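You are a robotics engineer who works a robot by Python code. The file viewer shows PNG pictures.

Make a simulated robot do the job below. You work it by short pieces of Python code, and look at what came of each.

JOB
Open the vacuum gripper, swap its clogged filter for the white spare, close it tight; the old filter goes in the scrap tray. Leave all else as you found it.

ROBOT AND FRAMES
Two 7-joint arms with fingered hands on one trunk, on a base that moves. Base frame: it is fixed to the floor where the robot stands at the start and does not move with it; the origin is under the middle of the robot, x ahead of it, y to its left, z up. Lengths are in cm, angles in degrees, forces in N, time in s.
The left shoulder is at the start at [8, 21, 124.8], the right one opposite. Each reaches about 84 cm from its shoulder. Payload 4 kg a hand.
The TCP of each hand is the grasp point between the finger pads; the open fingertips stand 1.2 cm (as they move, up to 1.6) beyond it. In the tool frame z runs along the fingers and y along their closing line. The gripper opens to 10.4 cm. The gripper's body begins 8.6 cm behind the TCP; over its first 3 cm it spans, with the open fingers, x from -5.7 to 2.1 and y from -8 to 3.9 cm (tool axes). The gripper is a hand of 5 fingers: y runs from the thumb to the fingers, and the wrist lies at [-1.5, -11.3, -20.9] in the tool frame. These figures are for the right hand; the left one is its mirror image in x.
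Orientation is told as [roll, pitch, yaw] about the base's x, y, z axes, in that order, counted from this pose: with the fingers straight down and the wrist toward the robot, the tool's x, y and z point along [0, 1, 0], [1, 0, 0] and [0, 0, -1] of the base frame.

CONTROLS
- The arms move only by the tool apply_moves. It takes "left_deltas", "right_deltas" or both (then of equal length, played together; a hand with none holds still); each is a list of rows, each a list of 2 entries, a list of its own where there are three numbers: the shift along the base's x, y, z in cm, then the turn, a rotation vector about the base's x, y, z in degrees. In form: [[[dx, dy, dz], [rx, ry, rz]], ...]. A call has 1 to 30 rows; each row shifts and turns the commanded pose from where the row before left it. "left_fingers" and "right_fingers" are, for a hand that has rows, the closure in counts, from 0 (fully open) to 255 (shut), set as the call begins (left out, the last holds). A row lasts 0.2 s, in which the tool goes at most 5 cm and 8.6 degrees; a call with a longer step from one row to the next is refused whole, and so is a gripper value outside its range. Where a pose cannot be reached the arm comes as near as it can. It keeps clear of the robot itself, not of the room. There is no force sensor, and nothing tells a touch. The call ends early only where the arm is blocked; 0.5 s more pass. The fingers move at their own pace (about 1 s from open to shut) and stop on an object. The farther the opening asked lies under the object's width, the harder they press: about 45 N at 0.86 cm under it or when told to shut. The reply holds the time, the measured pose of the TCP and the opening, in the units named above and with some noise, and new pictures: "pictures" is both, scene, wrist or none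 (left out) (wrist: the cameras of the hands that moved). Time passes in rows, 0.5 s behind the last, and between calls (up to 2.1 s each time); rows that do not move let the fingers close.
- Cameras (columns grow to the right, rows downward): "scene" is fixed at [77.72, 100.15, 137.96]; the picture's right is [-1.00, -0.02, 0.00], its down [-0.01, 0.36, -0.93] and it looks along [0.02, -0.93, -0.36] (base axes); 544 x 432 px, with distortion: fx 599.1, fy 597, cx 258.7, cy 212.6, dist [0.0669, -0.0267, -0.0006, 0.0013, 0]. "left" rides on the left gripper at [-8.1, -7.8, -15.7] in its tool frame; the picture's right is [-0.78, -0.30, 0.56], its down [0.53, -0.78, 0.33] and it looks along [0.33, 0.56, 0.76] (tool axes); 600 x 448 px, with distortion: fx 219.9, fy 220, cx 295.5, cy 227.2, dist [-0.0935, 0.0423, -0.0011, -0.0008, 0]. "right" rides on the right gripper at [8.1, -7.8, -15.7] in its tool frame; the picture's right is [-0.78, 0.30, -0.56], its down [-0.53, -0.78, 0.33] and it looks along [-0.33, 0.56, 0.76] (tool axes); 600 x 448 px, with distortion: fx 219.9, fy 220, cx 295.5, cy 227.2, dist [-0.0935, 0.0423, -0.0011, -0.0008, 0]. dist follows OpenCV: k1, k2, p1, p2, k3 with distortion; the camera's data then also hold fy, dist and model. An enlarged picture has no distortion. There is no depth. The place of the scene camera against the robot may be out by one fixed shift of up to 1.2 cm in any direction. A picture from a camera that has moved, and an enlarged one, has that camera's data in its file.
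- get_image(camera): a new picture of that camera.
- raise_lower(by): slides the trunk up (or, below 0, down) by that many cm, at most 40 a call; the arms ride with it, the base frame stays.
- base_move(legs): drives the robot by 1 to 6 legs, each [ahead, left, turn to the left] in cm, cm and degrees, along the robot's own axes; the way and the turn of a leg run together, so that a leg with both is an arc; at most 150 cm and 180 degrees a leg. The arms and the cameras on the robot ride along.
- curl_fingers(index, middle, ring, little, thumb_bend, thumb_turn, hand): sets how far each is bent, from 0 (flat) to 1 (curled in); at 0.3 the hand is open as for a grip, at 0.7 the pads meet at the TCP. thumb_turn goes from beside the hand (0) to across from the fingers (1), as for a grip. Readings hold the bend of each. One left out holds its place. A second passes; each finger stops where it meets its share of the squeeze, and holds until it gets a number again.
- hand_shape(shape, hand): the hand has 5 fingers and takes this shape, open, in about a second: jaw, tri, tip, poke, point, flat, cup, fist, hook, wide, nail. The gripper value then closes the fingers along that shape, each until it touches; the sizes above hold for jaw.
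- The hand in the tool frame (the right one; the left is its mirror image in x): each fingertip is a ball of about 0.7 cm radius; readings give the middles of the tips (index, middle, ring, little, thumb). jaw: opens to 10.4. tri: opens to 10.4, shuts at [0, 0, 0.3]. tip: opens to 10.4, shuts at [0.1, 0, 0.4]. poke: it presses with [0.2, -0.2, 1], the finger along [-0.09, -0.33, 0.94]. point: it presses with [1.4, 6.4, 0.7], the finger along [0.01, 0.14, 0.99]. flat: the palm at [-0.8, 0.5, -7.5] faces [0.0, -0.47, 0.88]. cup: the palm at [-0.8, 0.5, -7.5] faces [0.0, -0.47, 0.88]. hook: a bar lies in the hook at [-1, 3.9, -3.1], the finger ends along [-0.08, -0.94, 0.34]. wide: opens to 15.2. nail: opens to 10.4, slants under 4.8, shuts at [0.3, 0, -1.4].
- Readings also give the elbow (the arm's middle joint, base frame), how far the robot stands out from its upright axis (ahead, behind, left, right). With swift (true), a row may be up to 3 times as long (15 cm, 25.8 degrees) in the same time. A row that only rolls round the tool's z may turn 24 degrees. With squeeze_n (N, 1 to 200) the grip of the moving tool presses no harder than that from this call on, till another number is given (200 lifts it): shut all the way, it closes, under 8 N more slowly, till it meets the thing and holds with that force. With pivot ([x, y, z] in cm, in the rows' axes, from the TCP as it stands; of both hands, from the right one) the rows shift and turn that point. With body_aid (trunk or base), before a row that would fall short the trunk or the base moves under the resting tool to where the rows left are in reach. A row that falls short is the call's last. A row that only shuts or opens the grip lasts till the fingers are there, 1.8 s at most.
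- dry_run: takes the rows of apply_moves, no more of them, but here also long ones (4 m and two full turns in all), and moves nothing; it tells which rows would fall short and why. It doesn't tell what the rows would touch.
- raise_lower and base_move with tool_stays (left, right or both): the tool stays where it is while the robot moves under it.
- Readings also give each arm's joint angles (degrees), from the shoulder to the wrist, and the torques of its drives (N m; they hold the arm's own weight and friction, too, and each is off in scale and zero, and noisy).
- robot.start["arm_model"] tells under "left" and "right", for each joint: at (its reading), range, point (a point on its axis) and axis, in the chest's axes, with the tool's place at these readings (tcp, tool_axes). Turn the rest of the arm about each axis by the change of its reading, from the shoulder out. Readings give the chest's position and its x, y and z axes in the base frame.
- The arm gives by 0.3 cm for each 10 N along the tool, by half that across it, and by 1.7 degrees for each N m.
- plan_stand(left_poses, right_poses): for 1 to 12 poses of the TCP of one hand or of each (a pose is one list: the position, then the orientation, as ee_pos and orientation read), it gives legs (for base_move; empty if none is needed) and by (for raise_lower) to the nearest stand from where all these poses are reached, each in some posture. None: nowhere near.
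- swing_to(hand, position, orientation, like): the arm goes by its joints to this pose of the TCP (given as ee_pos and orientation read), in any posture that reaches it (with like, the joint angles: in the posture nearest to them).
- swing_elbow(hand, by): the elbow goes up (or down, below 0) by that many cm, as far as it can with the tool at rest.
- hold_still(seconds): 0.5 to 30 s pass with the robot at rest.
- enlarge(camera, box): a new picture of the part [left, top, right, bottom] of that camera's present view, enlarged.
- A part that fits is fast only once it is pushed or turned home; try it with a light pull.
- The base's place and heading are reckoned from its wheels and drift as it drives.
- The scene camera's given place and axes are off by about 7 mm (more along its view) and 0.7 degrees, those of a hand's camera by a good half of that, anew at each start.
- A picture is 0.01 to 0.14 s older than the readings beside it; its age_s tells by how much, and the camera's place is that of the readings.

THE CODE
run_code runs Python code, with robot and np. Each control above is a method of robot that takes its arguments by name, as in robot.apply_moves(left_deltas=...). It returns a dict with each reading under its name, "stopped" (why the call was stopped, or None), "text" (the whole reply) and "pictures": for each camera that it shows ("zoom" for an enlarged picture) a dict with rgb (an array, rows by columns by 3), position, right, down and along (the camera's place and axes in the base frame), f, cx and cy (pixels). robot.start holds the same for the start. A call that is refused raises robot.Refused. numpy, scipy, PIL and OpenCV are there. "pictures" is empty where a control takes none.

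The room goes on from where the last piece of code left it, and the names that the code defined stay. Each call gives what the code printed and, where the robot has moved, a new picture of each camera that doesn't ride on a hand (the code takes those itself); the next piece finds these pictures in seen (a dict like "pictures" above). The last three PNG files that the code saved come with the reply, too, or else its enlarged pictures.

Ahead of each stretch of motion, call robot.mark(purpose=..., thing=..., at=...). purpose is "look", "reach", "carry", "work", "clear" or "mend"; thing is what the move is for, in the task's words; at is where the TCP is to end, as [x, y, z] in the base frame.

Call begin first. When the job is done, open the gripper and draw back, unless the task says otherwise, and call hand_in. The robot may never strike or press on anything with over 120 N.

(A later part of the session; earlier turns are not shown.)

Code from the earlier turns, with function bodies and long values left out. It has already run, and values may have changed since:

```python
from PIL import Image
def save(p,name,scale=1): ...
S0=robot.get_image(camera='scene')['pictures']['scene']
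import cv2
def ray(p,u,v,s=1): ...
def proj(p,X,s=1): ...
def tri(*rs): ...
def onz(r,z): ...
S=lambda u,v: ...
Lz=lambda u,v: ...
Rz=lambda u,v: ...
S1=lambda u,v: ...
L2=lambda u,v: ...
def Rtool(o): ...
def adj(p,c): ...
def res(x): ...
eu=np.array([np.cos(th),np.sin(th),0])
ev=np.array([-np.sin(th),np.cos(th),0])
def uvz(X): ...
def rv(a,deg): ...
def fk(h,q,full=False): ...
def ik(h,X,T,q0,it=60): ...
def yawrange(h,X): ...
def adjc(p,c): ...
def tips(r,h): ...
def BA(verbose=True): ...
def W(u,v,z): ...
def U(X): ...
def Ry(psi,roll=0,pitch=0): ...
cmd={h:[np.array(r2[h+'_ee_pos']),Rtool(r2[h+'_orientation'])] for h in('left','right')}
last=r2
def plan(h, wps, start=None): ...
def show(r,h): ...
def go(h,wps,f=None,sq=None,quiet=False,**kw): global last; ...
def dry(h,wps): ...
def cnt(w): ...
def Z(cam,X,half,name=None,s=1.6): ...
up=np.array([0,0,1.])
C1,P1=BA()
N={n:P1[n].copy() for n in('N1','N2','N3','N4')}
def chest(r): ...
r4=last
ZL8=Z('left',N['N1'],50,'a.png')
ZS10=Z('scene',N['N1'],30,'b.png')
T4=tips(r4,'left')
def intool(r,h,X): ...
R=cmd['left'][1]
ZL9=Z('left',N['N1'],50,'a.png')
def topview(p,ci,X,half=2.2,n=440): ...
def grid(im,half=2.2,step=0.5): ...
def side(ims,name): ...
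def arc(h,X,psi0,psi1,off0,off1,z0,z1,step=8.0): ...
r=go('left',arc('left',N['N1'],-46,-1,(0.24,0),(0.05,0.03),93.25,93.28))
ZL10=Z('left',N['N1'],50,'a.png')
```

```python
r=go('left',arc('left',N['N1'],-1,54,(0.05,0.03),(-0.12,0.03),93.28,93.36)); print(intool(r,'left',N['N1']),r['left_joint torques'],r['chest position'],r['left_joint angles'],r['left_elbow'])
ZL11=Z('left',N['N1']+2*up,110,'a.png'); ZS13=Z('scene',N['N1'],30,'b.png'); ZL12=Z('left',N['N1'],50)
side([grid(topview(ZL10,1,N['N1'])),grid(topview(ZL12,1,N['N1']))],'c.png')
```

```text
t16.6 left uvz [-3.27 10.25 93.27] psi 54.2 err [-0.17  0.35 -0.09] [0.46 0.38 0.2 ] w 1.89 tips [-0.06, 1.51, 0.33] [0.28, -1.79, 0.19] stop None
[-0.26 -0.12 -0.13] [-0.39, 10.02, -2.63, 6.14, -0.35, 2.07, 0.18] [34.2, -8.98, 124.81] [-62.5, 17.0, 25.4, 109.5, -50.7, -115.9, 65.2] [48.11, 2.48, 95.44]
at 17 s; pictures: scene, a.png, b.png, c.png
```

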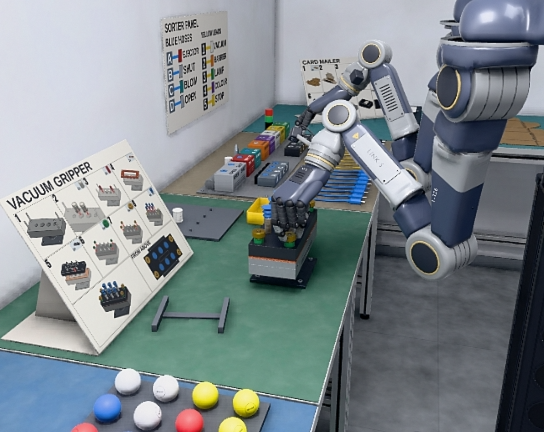

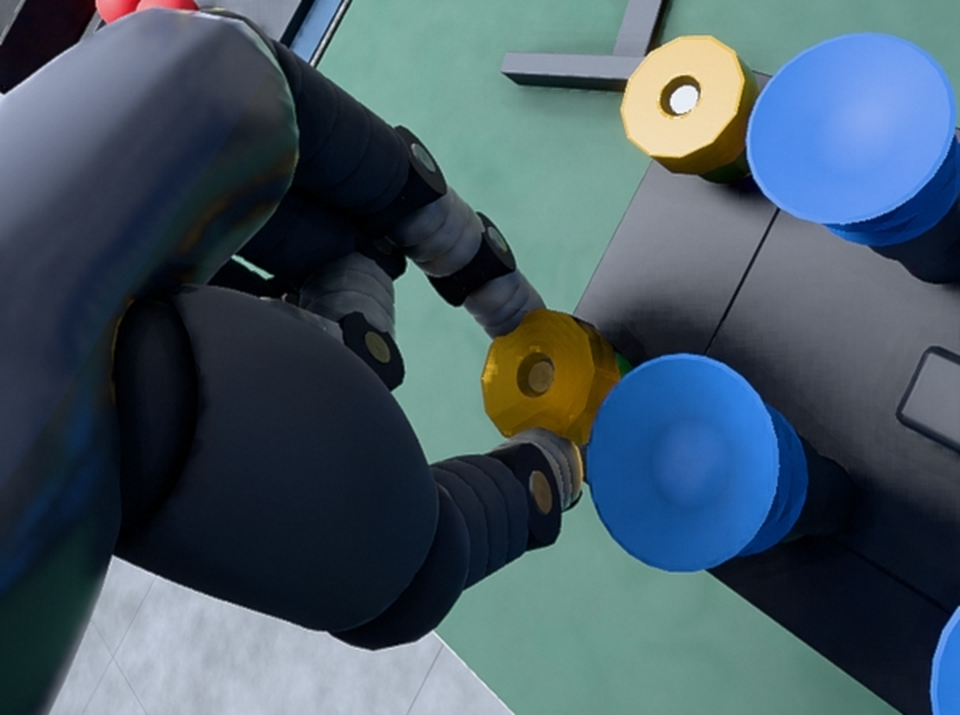

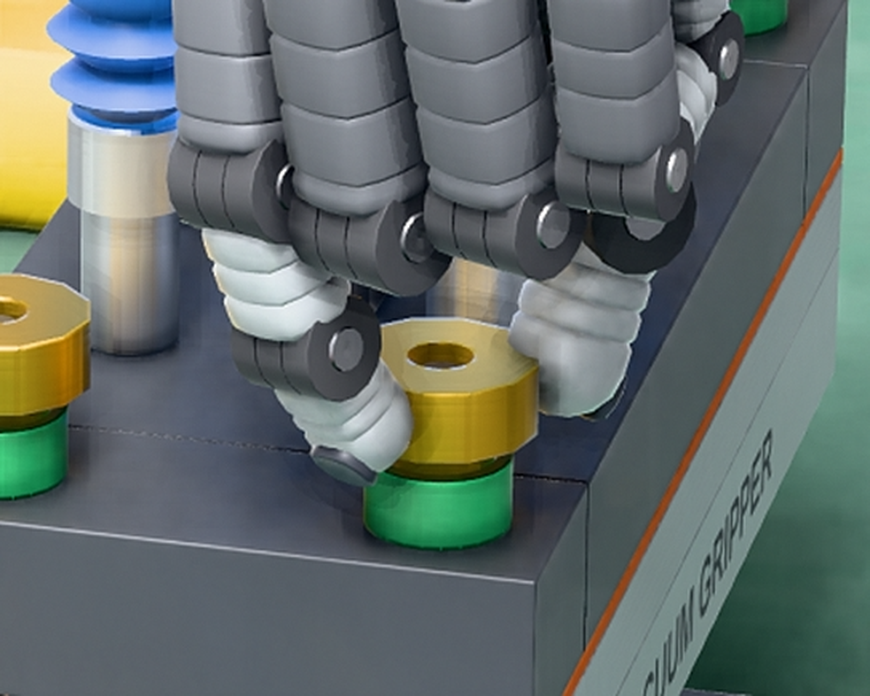

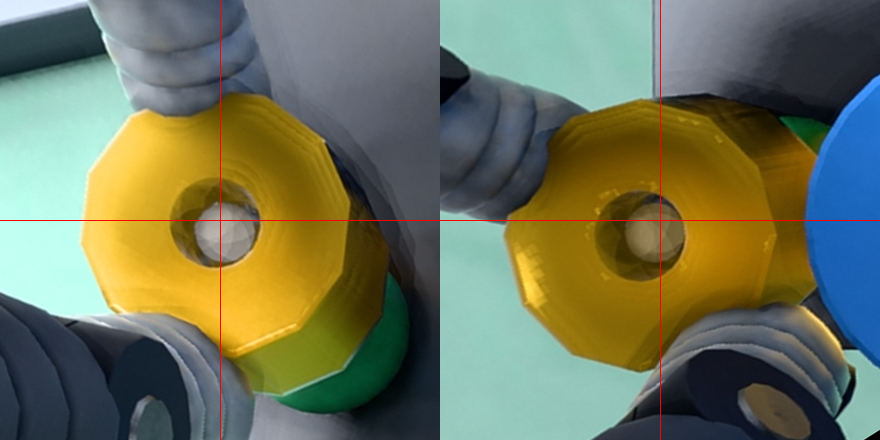

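```python
robot.mark(purpose='mend',thing='left front nut',at=list(N['N1']+11*up))
r=go('left',[(None,None)],f=cnt(3.7))
r=robot.raise_lower(by=11); last=r
for h in cmd: cmd[h][0]=cmd[h][0]+11*up
show(r,'left'); show(r,'right')
r=robot.hand_shape(shape='tri',hand='left'); last=r; print(r['left_fingertips'])
robot.mark(purpose='reach',thing='left front nut',at=list(N['N1']-0.1*up))
Rr=Ry(-44)
r=go('left',[(N['N1']+5.2*up+Rr@np.array([-0.15,0,0]),Rr,4)],f=cnt(3.7)); r5=r
print(r['left_fingertips'],r['left_joint angles'],r['left_elbow'])
ZL13=Z('left',N['N1']+2*up,80,'a.png'); ZS14=Z('scene',N['N1']+2.5*up,40,'b.png')
print(proj(adjc(ZL13,C1[1]),tips(r,'left')[[0,1,4]],1.6),proj(adjc(ZL13,C1[1]),N['N1']+0.05*up,1.6),ZL13['f'])
print(proj(adjc(ZS14,C1[0]),tips(r,'left')[[0,1,4]],1.6),proj(adjc(ZS14,C1[0]),N['N1'],1.6))
side([grid(topview(ZL13,1,N['N1']+0.05*up))],'c.png')
```

```text
t18.1 left uvz [-2.94  9.93 93.32] psi 54.0 err [ 0.07 -0.04 -0.04] [0.23 0.19 0.  ] w 3.77 tips [-0.04, 2.61, 0.32] [0.06, -2.74, 0.3] stop None
t20.0 left uvz [ -2.99   9.9  104.24] psi 54.0 err [ 0.01 -0.05 -0.12] [0.23 0.19 0.  ] w 3.78 tips [-0.04, 2.61, 0.32] [0.06, -2.74, 0.3] stop None
t20.0 right uvz [ -2.24 -29.78 113.21] psi 0.0 err [-0.01 -0.06  0.1 ] [ 0.02  0.1  -0.  ] w 10.37 tips [0.64, 5.82, 0.28] [-0.06, -5.92, 0.27] stop None
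[[-0.82, 5.8, 0.2], [0.92, 5.32, 0.41], [2.48, -0.59, -5.52], [3.69, -0.76, -6.24], [0.02, -5.98, 0.23]]
t23.9 left uvz [-3.22  9.98 98.51] psi -44.0 err [ 0.03  0.08 -0.09] [0.03 0.14 0.  ] w 3.78 tips [-0.81, 2.59, 0.4] [0.07, -2.62, 0.3] stop None
[[-0.81, 2.59, 0.4], [0.9, 2.42, 0.36], [2.47, -0.75, -5.53], [3.55, -0.84, -6.2], [0.07, -2.62, 0.3]] [-53.3, -4.9, 45.5, 116.3, 24.1, -81.5, -32.0] [44.59, 12.51, 105.92]
[[388.25 149.8 ]
 [306.38 211.15]
 [442.23 495.86]] [[536.28 369.24]] 789.9
[[408.69 183.06]
 [333.34 200.6 ]
 [528.18 276.82]] [[438.65 480.62]]
at 24 s; pictures: scene, a.png, b.png, c.png
```

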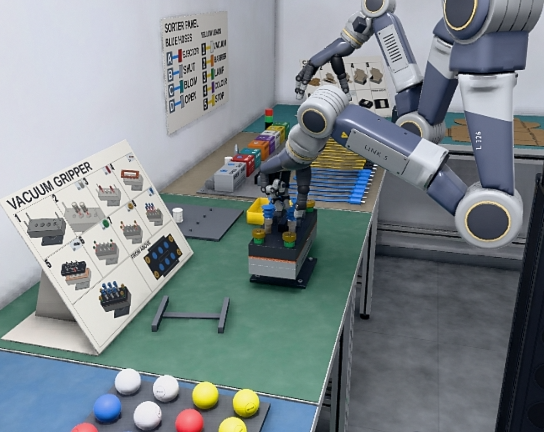

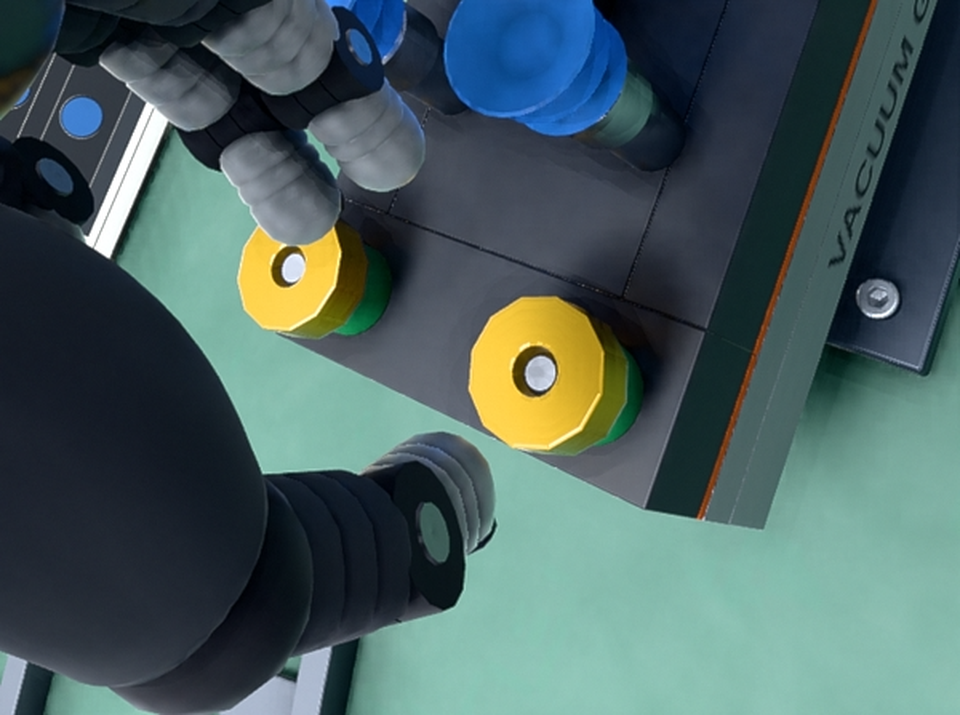

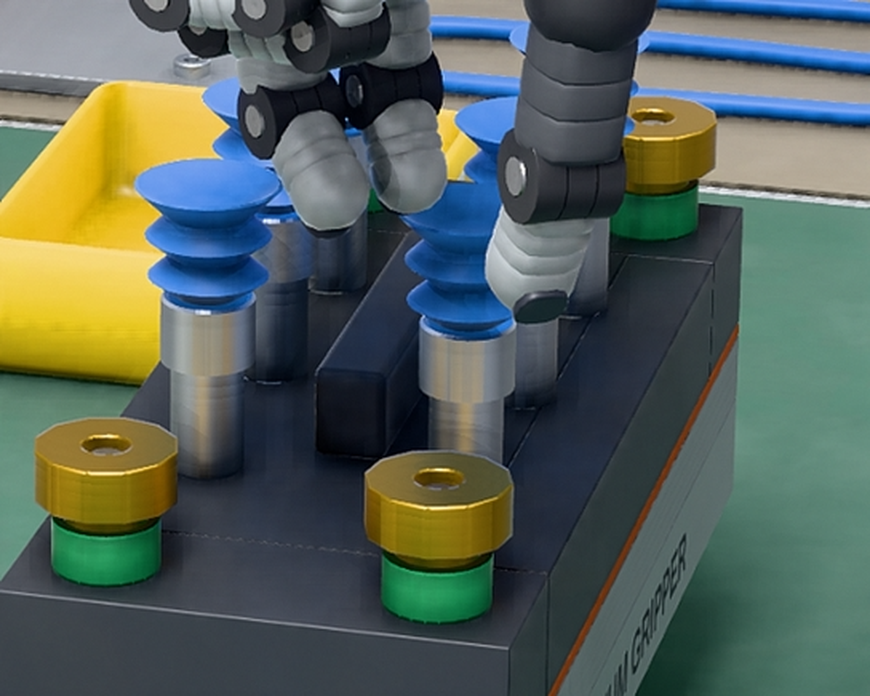

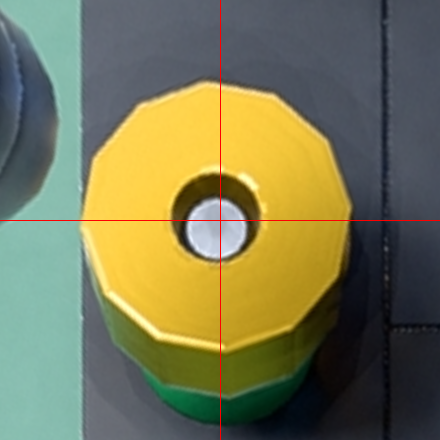

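```python
Xn=N['N1']+np.array([0.03,0.02,0])
r=go('left',[(Xn+2.5*up,Ry(-38),3),(Xn-0.05*up,None,1.5),(None,None)]); print(intool(r,'left',N['N1']))
ZL14=Z('left',N['N1']+2*up,90,'a.png')
r=go('left',[(None,None)],f=255,sq=22); print(intool(r,'left',N['N1']),r['left_fingertips'],r['left_joint torques'])
ZL15=Z('left',N['N1'],50)
robot.mark(purpose='work',thing='left front nut',at=list(N['N1']+0.2*up))
try:
    r=go('left',[(Xn+0.25*up,Ry(60),4,14.1)])
except robot.Refused as e:
    print('refused',e); r=go('left',[(None,Ry(60),4,14.1),(Xn+0.25*up,None)])
print(intool(r,'left',N['N1']),r['left_fingertips'],r['left_joint torques'],r['left_joint angles'])
ZL16=Z('left',N['N1'],50); ZS15=Z('scene',N['N1'],30,'b.png')
side([grid(topview(ZL15,1,N['N1']+0.05*up)),grid(topview(ZL16,1,N['N1']+0.1*up))],'c.png')
```

```text
t24.9 left uvz [-3.17 10.04 93.16] psi -38.2 err [-0.06  0.04 -0.19] [ 0.1  0.2 -0.2] w 3.79 tips [-0.81, 2.59, 0.4] [0.07, -2.62, 0.3] stop None
[-0.01  0.06 -0.24]
t26.2 left uvz [-3.18 10.05 93.17] psi -38.2 err [-0.06  0.05 -0.18] [ 0.1  0.2 -0.2] w 2.12 tips [-0.86, 1.7, 0.49] [0.03, -1.68, 0.23] stop None
[-0.01  0.07 -0.23] [[-0.86, 1.7, 0.49], [0.88, 1.64, 0.3], [2.45, -0.62, -5.59], [3.54, -0.82, -6.41], [0.03, -1.68, 0.23]] [0.0, 0.84, 0.83, 9.18, 0.53, 0.62, -0.13]
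t28.1 left uvz [-3.35 10.11 93.51] psi 59.9 err [-0.21  0.15 -0.14] [ 0.21 -0.07 -0.1 ] w 1.63 tips [-0.89, 1.53, 0.37] [0.12, -1.76, 0.33] stop None
[-0.25  0.01  0.11] [[-0.89, 1.53, 0.37], [0.87, 1.47, 0.28], [2.51, -0.59, -6.41], [3.74, -0.62, -6.99], [0.12, -1.76, 0.33]] [0.47, 9.38, 0.27, 10.43, -2.85, 0.77, 0.12] [-51.1, 7.3, 11.0, 95.6, -39.7, -106.0, 89.8]
at 28 s; pictures: scene, a.png, b.png, c.png
```

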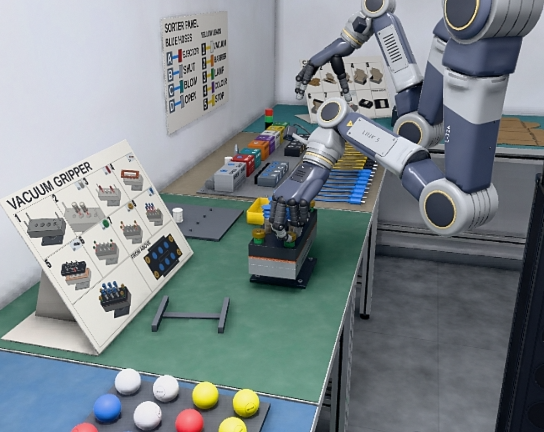

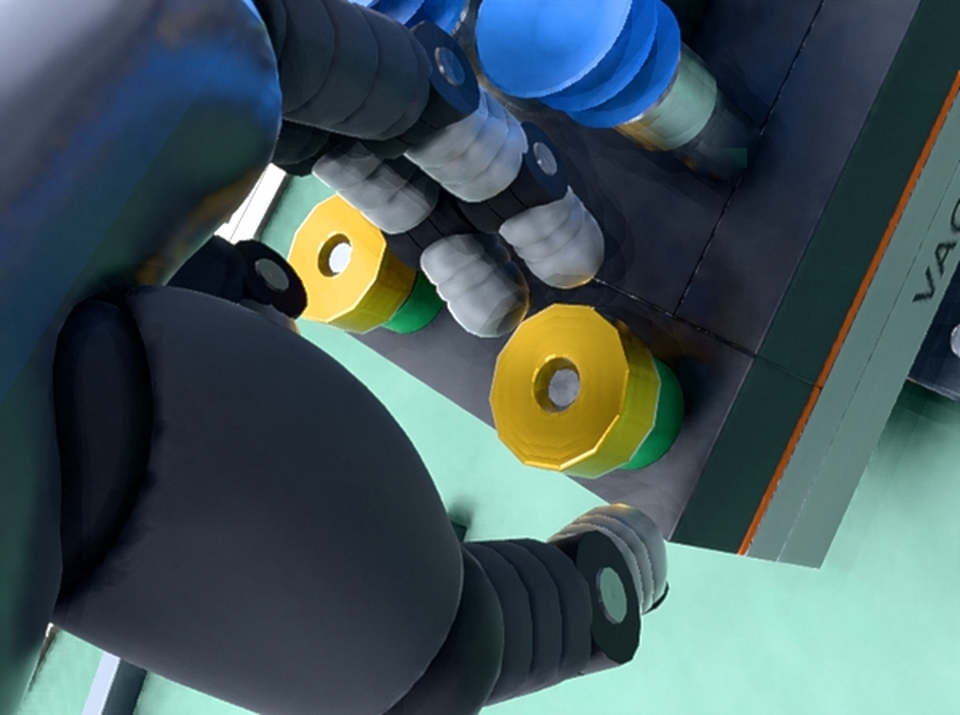

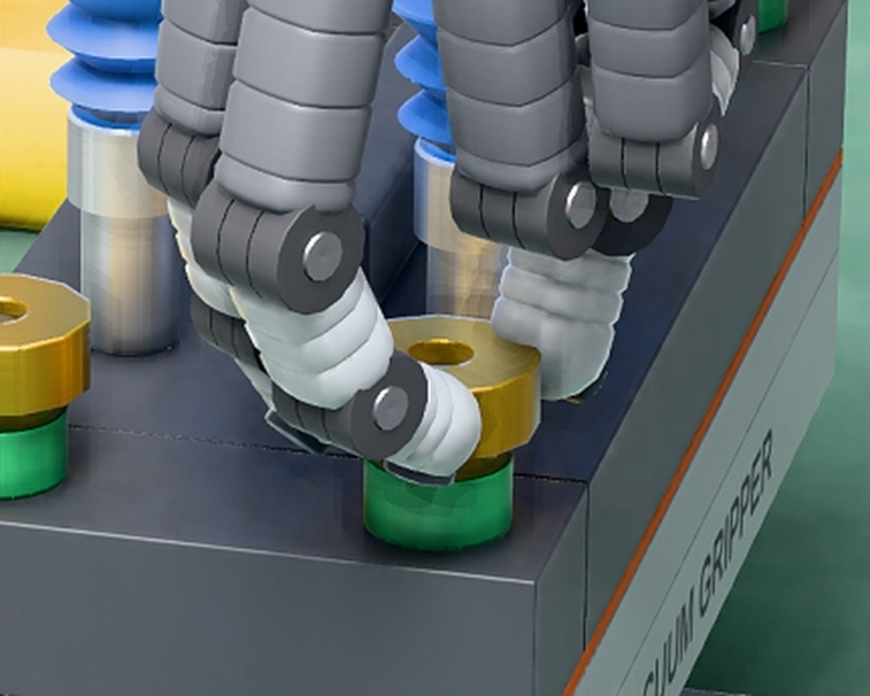

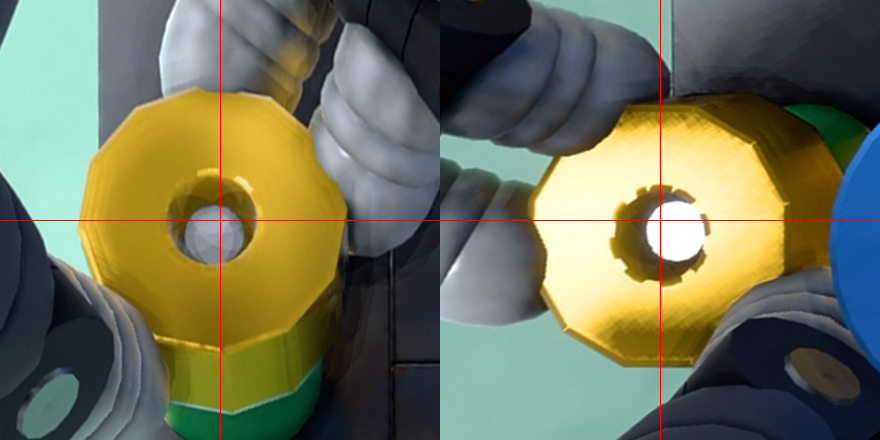

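```python
def zs(X,half=22):
    u,v=proj(adjc(S0,C1[0]),X)[0]; hv=half*432/544
    return robot.enlarge(camera='scene',box=[int(u-half),int(v-hv),int(u+half),int(v+hv)])['pictures']['zoom']
def crop(p,ci,X,w=1.9,h0=1.6,h1=2.8,n=260,lines=True):
    q=adjc(p,C1[ci]); X=np.array(X); rr=np.array(q['right']); 
    m=int(n*(h0+h1)/(2*w)); a=(np.arange(n)+.5)/n*2*w-w; b=h0-(np.arange(m)+.5)/m*(h0+h1)
    aa,bb=np.meshgrid(a,b); Pw=X+aa.reshape(-1,1)*rr+bb.reshape(-1,1)*up
    uv=proj(q,Pw).reshape(m,n,2).astype(np.float32)
    im=cv2.remap(np.ascontiguousarray(p['rgb']).astype(np.uint8),uv[...,0],uv[...,1],cv2.INTER_CUBIC)
    if lines:
        for k in np.arange(-2.5,1.6,0.5):
            y=int(round((h0-k)/(h0+h1)*m-.5)); L=n if abs(k)<1e-6 else 14
            cv2.line(im,(0,y),(L,y),(255,0,0),1); cv2.line(im,(n-14,y),(n,y),(255,0,0),1)
        cv2.line(im,(n//2,0),(n//2,14),(255,0,0),1); cv2.line(im,(n//2,m-14),(n//2,m),(255,0,0),1)
    return im
def back(h,X,psi,z,w=3.9):
    return go(h,[(None,None),(np.array([X[0],X[1],z]),Ry(psi),4,20.5),(None,None)],f=cnt(w),quiet=True)
def turn(h,X,psi,z,sq=22,sd=14.1):
    return go(h,[(None,None),(None,None),(np.array([X[0],X[1],z]),Ry(psi),4,sd)],f=255,sq=sq)
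ims=[crop(ZS10,0,N['N1']),crop(ZS15,0,N['N1'])]; tv=[]
for k in range(2):
    zg=93.4+0.04*(k+2)-0.1
    r=back('left',Xn,-38,zg); show(r,'left'); tv.append(grid(topview(Z('left',N['N1'],50),1,N['N1']+0.1*up,n=260)))
    r=turn('left',Xn+np.array([0.08,-0.05,0]),60,zg+0.35)
    ims.append(crop(zs(N['N1']),0,N['N1'])); tv.append(grid(topview(Z('left',N['N1'],50),1,N['N1']+0.1*up,n=260)))
side(ims,'a.png'); side(tv,'b.png')
```

```text
t31.4 left uvz [-3.17  9.92 93.28] psi -38.2 err [-0.09 -0.08 -0.1 ] [-0.08 -0.06 -0.2 ] w 4.11 tips [-0.93, 2.65, 0.44] [0.09, -2.75, 0.19] stop None
t34.9 left uvz [-3.31  9.88 93.46] psi 60.1 err [-0.31 -0.03 -0.27] [ 0.5  -0.07  0.1 ] w 1.49 tips [-0.91, 1.57, 0.41] [0.0, -1.65, 0.38] stop None
t37.5 left uvz [-3.18 10.08 93.29] psi -38.4 err [-0.05  0.08 -0.13] [ 0.08  0.06 -0.4 ] w 3.85 tips [-0.78, 2.66, 0.43] [-0.04, -2.74, 0.36] stop None
t40.9 left uvz [-3.13  9.92 93.39] psi 60.2 err [-0.13 -0.04 -0.38] [0.49 0.08 0.2 ] w 1.47 tips [-0.84, 1.61, 0.41] [-0.15, -1.73, 0.33] stop None
at 41 s; pictures: scene, a.png, b.png
```

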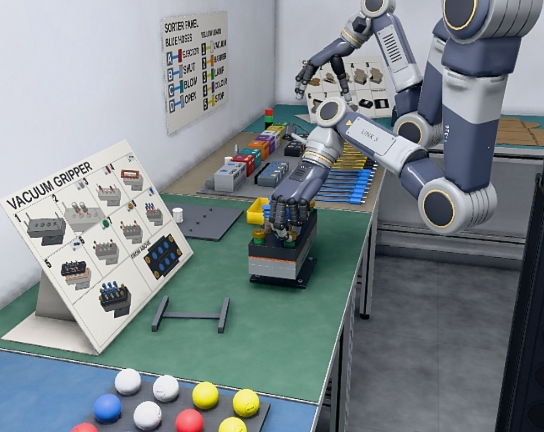

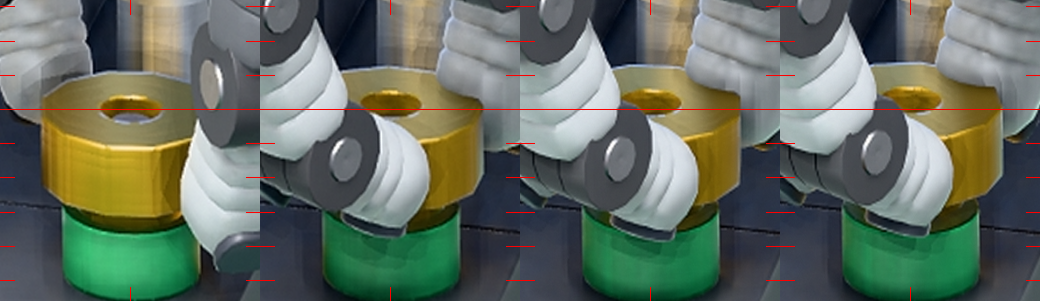

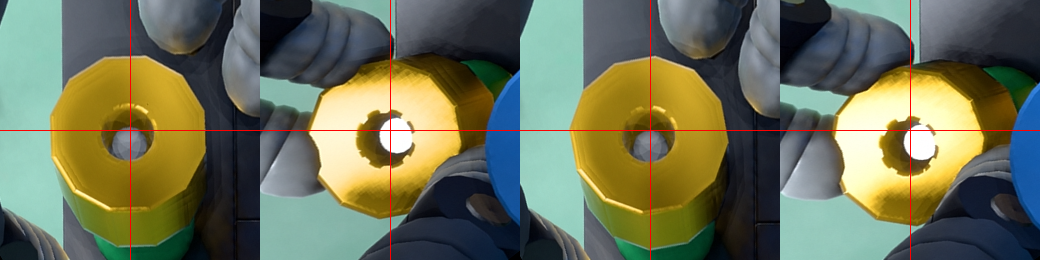

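```python
def shift(ref,cur,box,m=40):
    x0,y0,x1,y1=box; g=lambda a:cv2.cvtColor(a,cv2.COLOR_RGB2GRAY).astype(np.float32)
    t=g(ref)[y0:y1,x0:x1]; X0=max(0,x0-12);Y0=max(0,y0-m)
    s=cv2.matchTemplate(g(cur)[Y0:y1+15,X0:x1+12],t,cv2.TM_CCOEFF_NORMED); j,i=np.unravel_index(s.argmax(),s.shape)
    d=0 if j in(0,s.shape[0]-1) else 0.5*(s[j-1,i]-s[j+1,i])/(s[j-1,i]-2*s[j,i]+s[j+1,i])
    return (i+X0-x0)/68.4,-(j+d+Y0-y0)/68.4,float(s.max())
ref=crop(zs(N['N1']),0,N['N1'],lines=False); box=(108,82,172,120)
ims=[];turned=386;rise=0.13
for k in range(4):
    zg=93.4+rise-0.08
    r=back('left',Xn,-38,zg)
    r=turn('left',Xn+np.array([0.08,-0.05,0]),60,zg+0.4); turned+=98
    z=zs(N['N1']); cur=crop(z,0,N['N1'],lines=False); d=shift(ref,cur,box); ims.append(crop(z,0,N['N1']))
    new=0.13+d[1]; print(turned,np.round(d,3),round(new,3))
    if new-rise>0.09 or d[2]<0.6: break
    rise=new
side(ims,'a.png')
```

```text
t46.9 left uvz [-3.05  9.86 93.52] psi 60.2 err [-0.06 -0.12 -0.33] [0.28 0.   0.2 ] w 1.51 tips [-0.87, 1.5, 0.33] [0.12, -1.7, 0.24] stop None
484 [0.04 0.04 0.69] 0.173
t52.7 left uvz [-3.09  9.88 93.59] psi 60.1 err [-0.1  -0.09 -0.3 ] [ 0.07 -0.07  0.1 ] w 1.44 tips [-1.03, 1.39, 0.44] [0.05, -1.78, 0.17] stop None
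582 [-0.03  0.06  0.69] 0.194
t58.5 left uvz [-3.13  9.82 93.54] psi 60.0 err [-0.15 -0.14 -0.37] [ 0.21 -0.07  0.  ] w 1.49 tips [-0.91, 1.28, 0.35] [-0.14, -1.7, 0.26] stop None
680 [0.   0.1  0.79] 0.23
t64.0 left uvz [-3.08  9.93 93.79] psi 60.3 err [-0.08 -0.04 -0.16] [-0.14 -0.    0.3 ] w 1.64 tips [-1.05, 1.38, 0.38] [-0.12, -1.65, 0.27] stop None
778 [0.03 0.14 0.63] 0.271
at 64 s; pictures: scene, a.png
```

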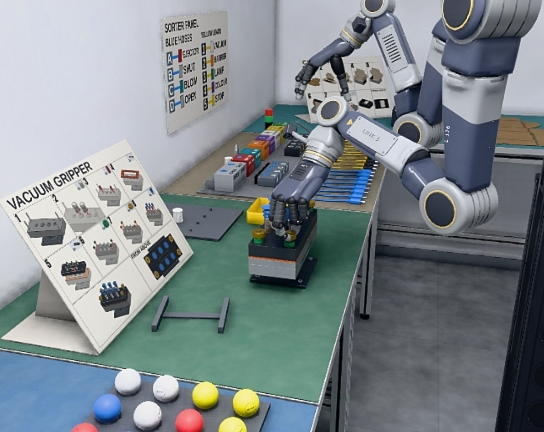

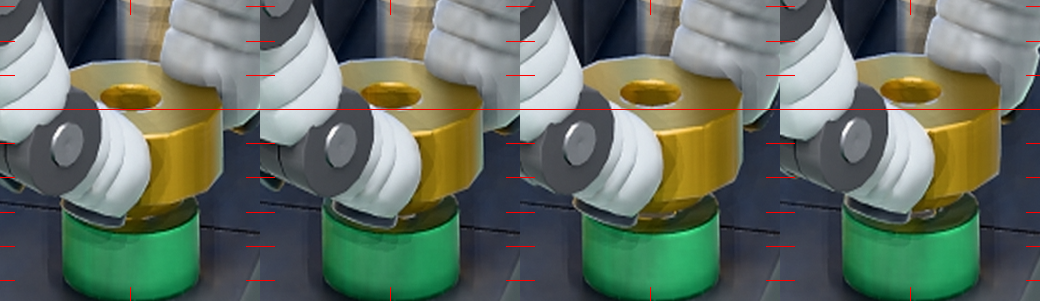

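```python
ims=[]
for k in range(4):
    zg=93.4+rise-0.08
    r=back('left',Xn,-38,zg)
    r=turn('left',Xn+np.array([0.08,-0.05,0]),60,zg+0.45); turned+=98
    z=zs(N['N1']); cur=crop(z,0,N['N1'],lines=False); d=shift(ref,cur,box,m=70); ims.append(crop(z,0,N['N1']))
    new=0.13+d[1]; print(turned,np.round(d,3),round(new,3))
    if new-rise>0.09 or d[2]<0.5: break
    rise=new
side(ims,'a.png')
```

```text
t69.8 left uvz [-3.28  9.94 93.67] psi 60.1 err [-0.27  0.02 -0.37] [ 0.43 -0.14  0.1 ] w 1.57 tips [-0.99, 1.51, 0.37] [0.06, -1.71, 0.38] stop None
876 [0.1  0.19 0.62] 0.317
t75.8 left uvz [-3.07  9.6  93.88] psi 60.1 err [-0.15 -0.36 -0.21] [ 0.   -0.28  0.1 ] w 1.59 tips [-0.91, 1.54, 0.35] [-0.09, -1.51, 0.18] stop None
974 [-0.17  0.21  0.46] 0.34
at 76 s; pictures: scene, a.png
```

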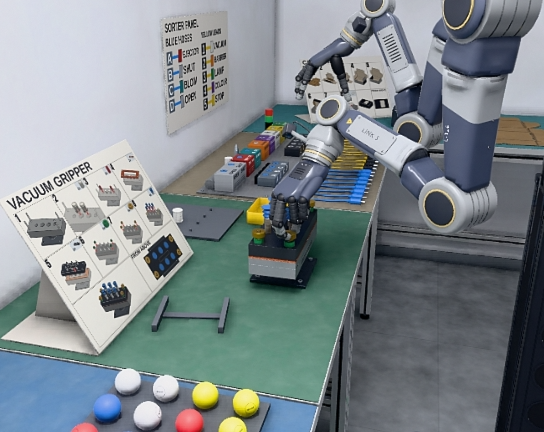

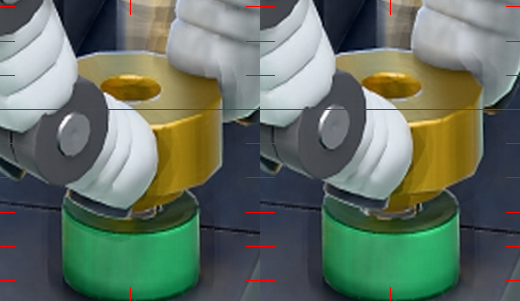

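```python
z=zs(N['N1']); side([crop(z,0,N['N1'],n=600)],'a.png'); zl=Z('left',N['N1'],50,'b.png'); print(last['left_fingertips'],last['left_joint torques'],last['left_joint angles'],last['chest position'])
side([grid(topview(zl,1,N['N1']+0.33*up))],'c.png')
```

```text
[[-0.91, 1.54, 0.35], [0.99, 1.64, 0.4], [2.54, -0.5, -6.57], [3.64, -0.61, -7.0], [-0.09, -1.51, 0.18]] [0.0, 5.78, -0.28, 10.45, -1.91, -0.61, -0.15] [-55.8, 8.0, 16.0, 95.9, -40.7, -106.2, 89.3] [34.67, -9.13, 135.73]
at 76 s; pictures: a.png, b.png, c.png
```

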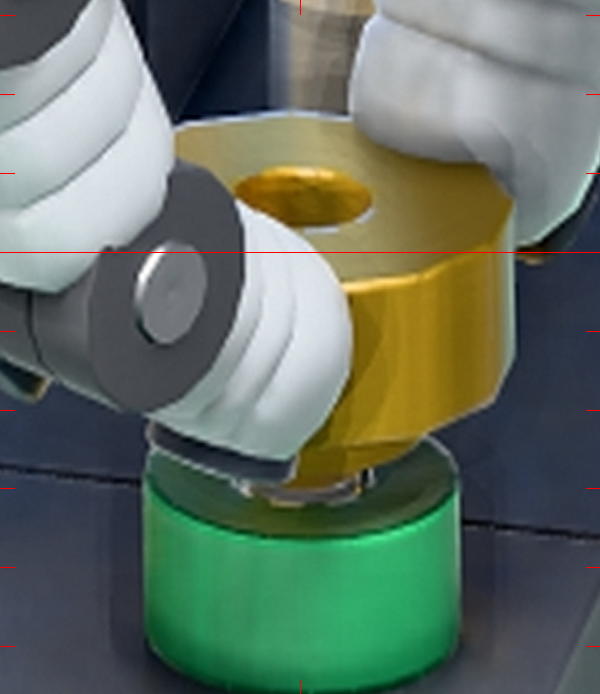

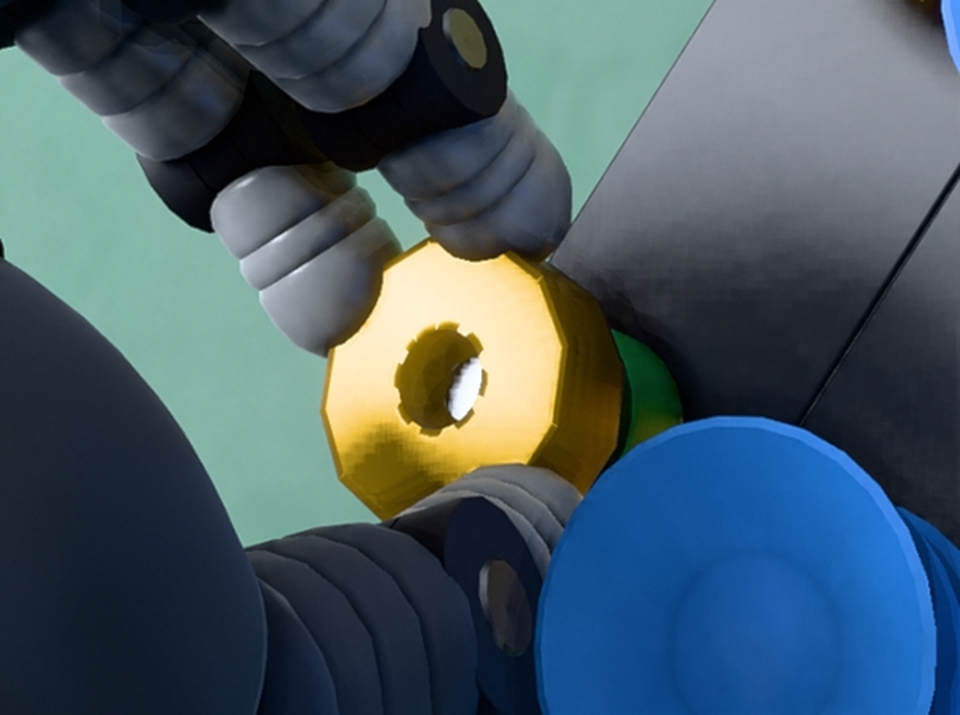

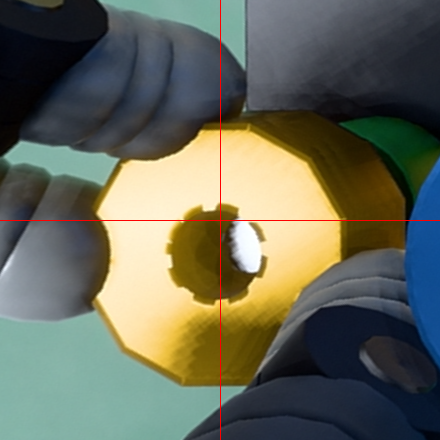

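```python
def shift2(ref,cur,box,m=70,mx=4):
    x0,y0,x1,y1=box; g=lambda a:cv2.cvtColor(a,cv2.COLOR_RGB2GRAY).astype(np.float32)
    t=g(ref)[y0:y1,x0:x1]; X0=x0-mx;Y0=max(0,y0-m)
    s=cv2.matchTemplate(g(cur)[Y0:y1+15,X0:x1+mx],t,cv2.TM_CCOEFF_NORMED); j,i=np.unravel_index(s.argmax(),s.shape)
    d=0 if j in(0,s.shape[0]-1) else 0.5*(s[j-1,i]-s[j+1,i])/(s[j-1,i]-2*s[j,i]+s[j+1,i])
    return (i+X0-x0)/68.4,-(j+d+Y0-y0)/68.4,float(s.max())
ref=crop(z,0,N['N1'],lines=False); box=(118,68,168,104); rise=r0=0.342
ims=[];tv=[]
for k in range(5):
    zg=93.4+rise-0.15
    r=back('left',Xn,-38,zg)
    if k==0: tv.append(grid(topview(Z('left',N['N1'],50),1,N['N1']+rise*up,n=260)))
    r=turn('left',Xn+np.array([0.0,-0.05,0]),60,zg+0.42); turned+=98
    z=zs(N['N1']); cur=crop(z,0,N['N1'],lines=False); d=shift2(ref,cur,box); ims.append(crop(z,0,N['N1']))
    tv.append(grid(topview(Z('left',N['N1'],50),1,N['N1']+rise*up,n=260)))
    new=r0+d[1]; print(turned,np.round(d,3),round(new,3))
    if new-rise>0.09 or d[2]<0.45: break
    rise=new
side(ims,'a.png'); side(tv,'b.png')
```

```text
t81.6 left uvz [-3.22  9.64 93.76] psi 60.2 err [-0.2  -0.29 -0.25] [ 0.36 -0.49  0.2 ] w 1.73 tips [-1.01, 1.35, 0.46] [-0.07, -1.49, 0.14] stop None
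1072 [-0.01  0.03  0.9 ] 0.371
t87.4 left uvz [-3.    9.74 93.7 ] psi 60.0 err [ 0.03 -0.25 -0.34] [ 0.36 -0.21  0.  ] w 1.6 tips [-1.02, 1.29, 0.44] [-0.14, -1.59, 0.15] stop None
1170 [-0.01  0.06  0.9 ] 0.405
t93.0 left uvz [-3.18  9.74 94.  ] psi 60.2 err [-0.14 -0.2  -0.08] [ 0.14 -0.28  0.2 ] w 1.75 tips [-0.77, 1.49, 0.36] [-0.18, -1.57, 0.23] stop None
1268 [0.06 0.37 0.78] 0.712
at 93 s; pictures: scene, a.png, b.png
```

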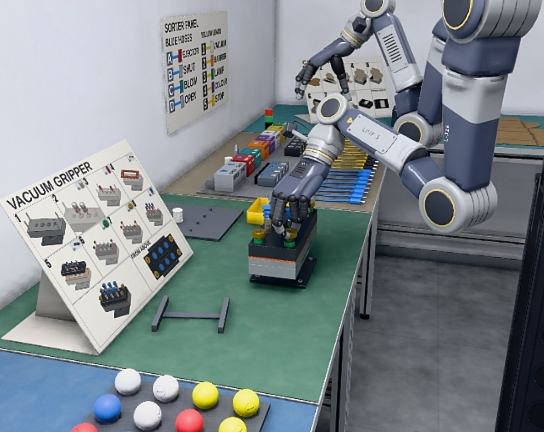

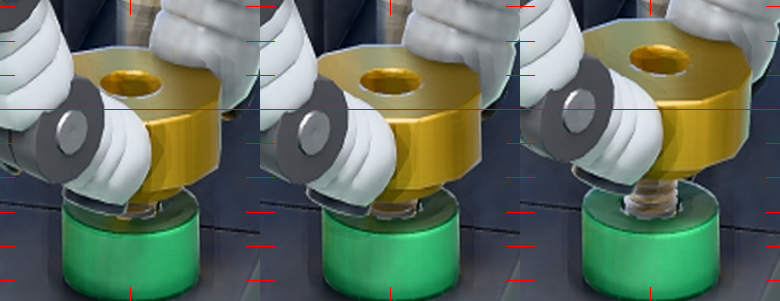

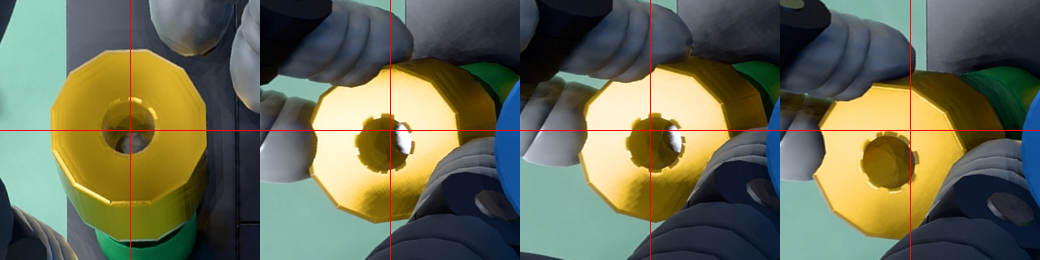

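```python
TZ=80.05
spots={'N1':W(-5,19.5,TZ),'S1':W(-5,24,TZ),'N2':W(-5,28.5,TZ),'S2':W(-5,33,TZ)}
robot.mark(purpose='carry',thing='left front nut',at=list(spots['N1']+1.3*up))
p=cmd['left'][0]+0.08*eu
r=go('left',[(p+1.0*up,None,0.5),(p+2.4*up,None,0.8)])
z=zs(N['N1']+1.5*up,26); side([crop(z,0,N['N1']+1.5*up,n=500,h0=2.2,h1=4.2,w=2.4)],'a.png'); ZL20=Z('left',np.array(r['left_ee_pos']),50,'b.png'); r6=r
```

```text
t94.3 left uvz [-3.22  9.72 96.27] psi 59.9 err [-0.26 -0.19 -0.21] [ 0.14  0.14 -0.1 ] w 1.69 tips [-0.8, 1.39, 0.33] [-0.01, -1.46, 0.24] stop None
at 94 s; pictures: scene, a.png, b.png
```

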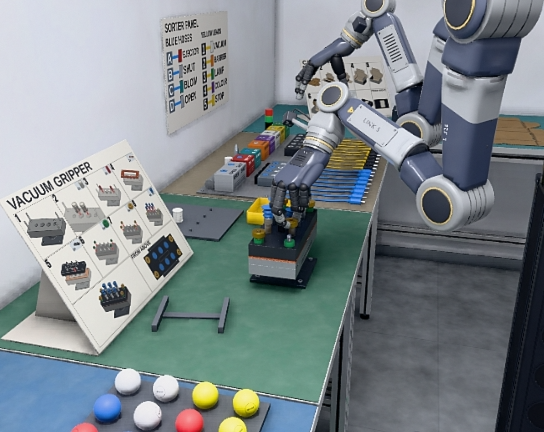

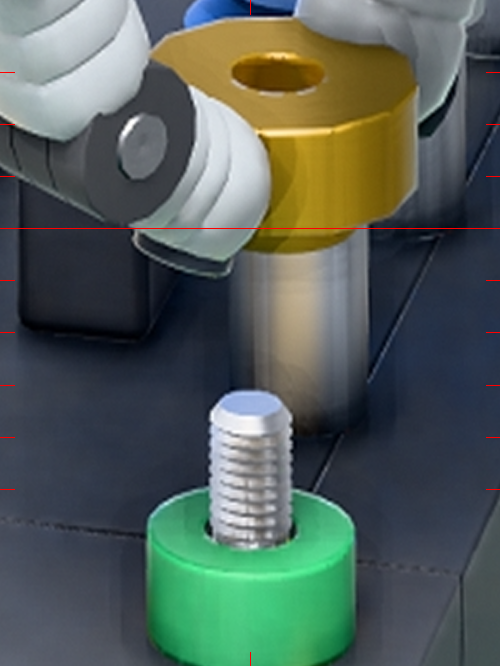

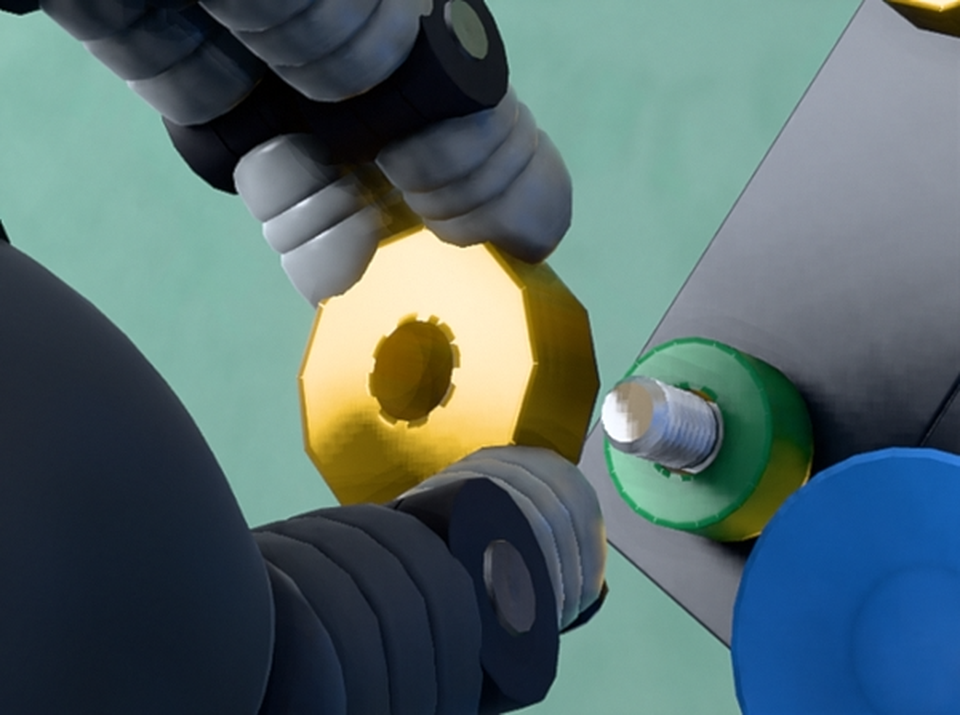

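```python
s=spots['N1']
r=go('left',[(W(-3.8,14,96.8),Ry(50),3.5),(W(-5,18.5,93),Ry(34),4),(s+6*up,Ry(10),4.5),(s+2.2*up,Ry(5),2.5),(None,None)])
z=zs(s+1.5*up,26); side([crop(z,0,s+1.4*up,n=560,h0=2.2,h1=2.6,w=3)],'a.png'); zl=Z('left',np.array(r['left_ee_pos']),60,'b.png'); print(r['left_elbow'],r['left_joint angles'])
```

```text
t96.6 left uvz [-5.07 19.21 82.1 ] psi 5.1 err [-0.14 -0.26 -0.15] [ 0.1  -0.02  0.1 ] w 1.73 tips [-0.91, 1.36, 0.25] [-0.01, -1.46, 0.24] stop None
[41.85, 24.44, 110.15] [-60.4, -28.2, 30.4, 96.9, -14.2, -44.3, 49.4]
at 97 s; pictures: scene, a.png, b.png
```

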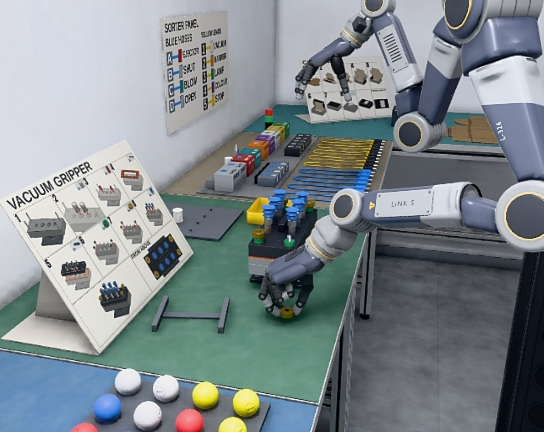

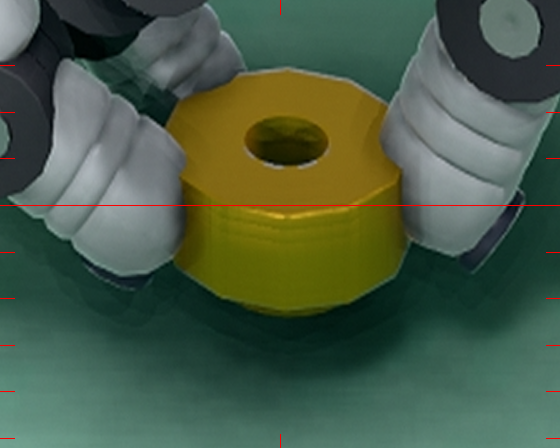

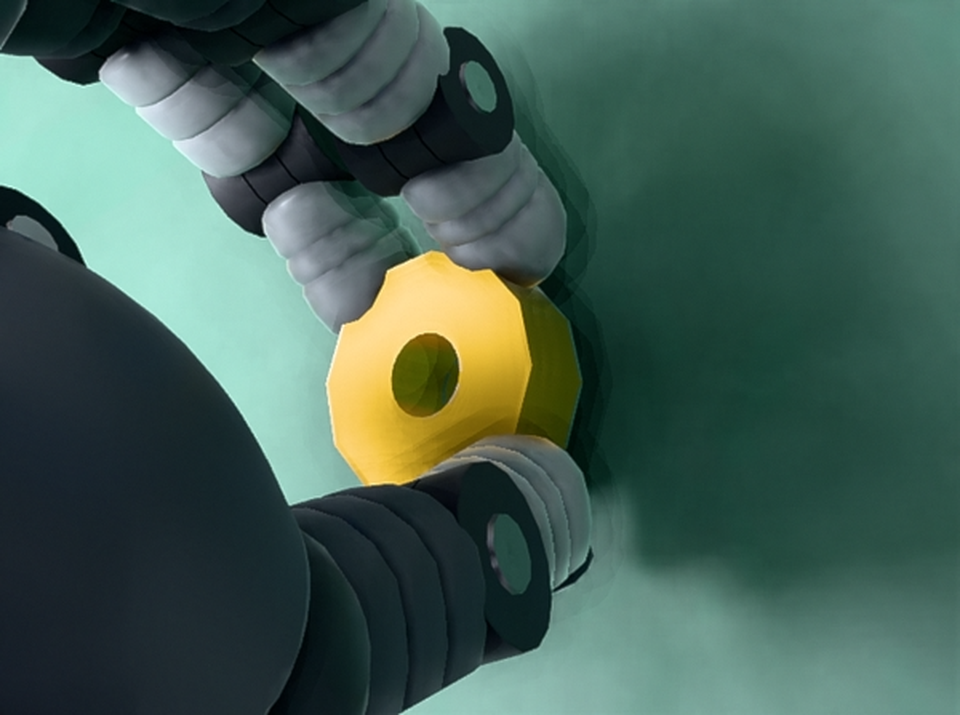

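```python
r=go('left',[(s+1.33*up,None,0.5)]); print(r['left_joint torques'])
za=zs(s+1.5*up,26)
robot.mark(purpose='clear',thing='left front nut',at=list(s+5*up))
r=go('left',[(None,None)],f=cnt(3.9)); put={'N1':(np.array(r['left_ee_pos']),[cmd['left'][0].copy(),cmd['left'][1].copy()])}
zb=zs(s+1.5*up,26); zl=Z('left',s+1.4*up,50)
side([crop(za,0,s+1.4*up,n=460,h0=2.2,h1=2.6,w=3),crop(zb,0,s+1.4*up,n=460,h0=2.2,h1=2.6,w=3)],'a.png'); side([grid(topview(zl,1,s+1.4*up))],'b.png')
```

```text
t97.2 left uvz [-5.18 19.25 81.48] psi 5.1 err [-0.23 -0.19  0.1 ] [0.11 0.08 0.1 ] w 1.77 tips [-0.91, 1.36, 0.25] [-0.01, -1.46, 0.24] stop None
[0.18, -1.95, 1.26, 8.75, -0.46, 0.44, -0.06]
t98.7 left uvz [-5.22 19.24 81.42] psi 5.1 err [-0.27 -0.19  0.04] [ 0.1  -0.02  0.1 ] w 4.0 tips [-0.88, 2.53, 0.33] [-0.01, -2.68, 0.31] stop None
at 99 s; pictures: scene, a.png, b.png
```

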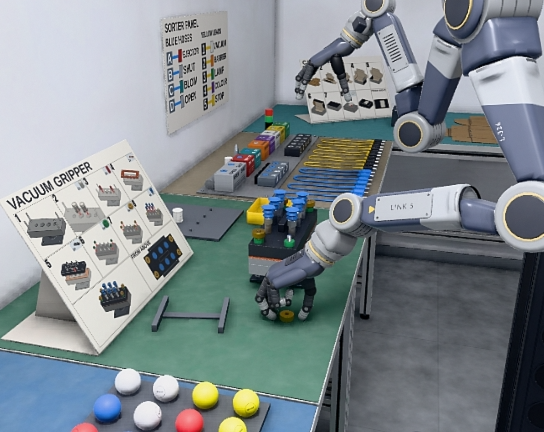

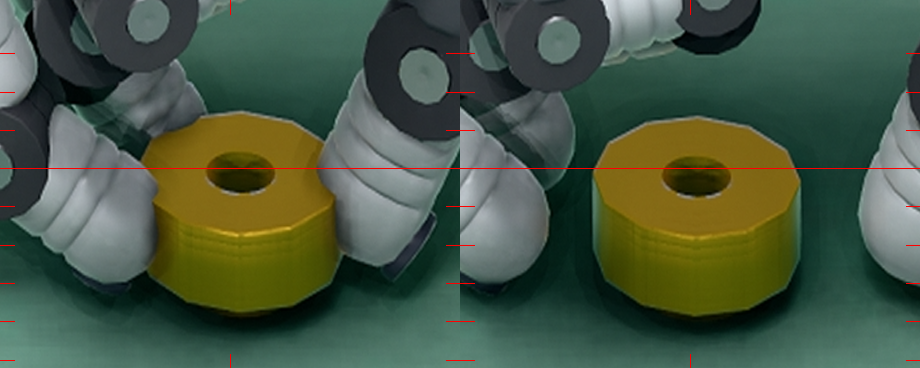

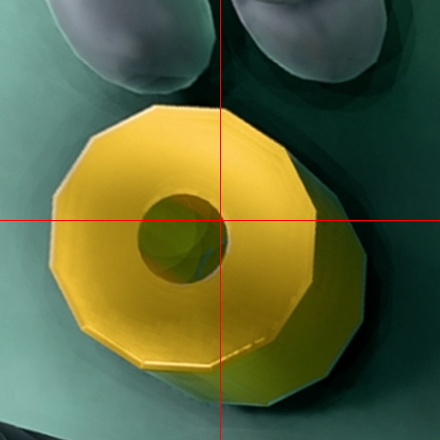

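```python
def xy(X,z): return np.array([X[0],X[1],z])
put['N1']=W(-5.25,19.8,81.55)
robot.mark(purpose='reach',thing='left front spacer',at=list(xy(N['N1'],92.2)))
r=go('left',[(s+4.5*up,None,3),(W(-4.6,17.5,93),Ry(15),4.5),(W(-3.8,14,96),Ry(22),4),(xy(N['N1'],95.3),Ry(22),2.5),(None,None)],f=cnt(3.6))
zl=Z('left',xy(N['N1'],92.5),50,'b.png'); side([grid(topview(zl,1,xy(N['N1'],92.0))),grid(topview(zl,1,xy(N['N1'],93.22)))],'a.png'); print(intool(r,'left',N['N1']))
```

```text
t100.8 left uvz [-3.24  9.81 95.31] psi 21.8 err [-0.15 -0.15  0.01] [ 0.45 -0.34 -0.2 ] w 3.41 tips [-0.87, 2.5, 0.39] [0.0, -2.6, 0.35] stop None
[0.12 0.16 1.92]
at 101 s; pictures: scene, b.png, a.png
```

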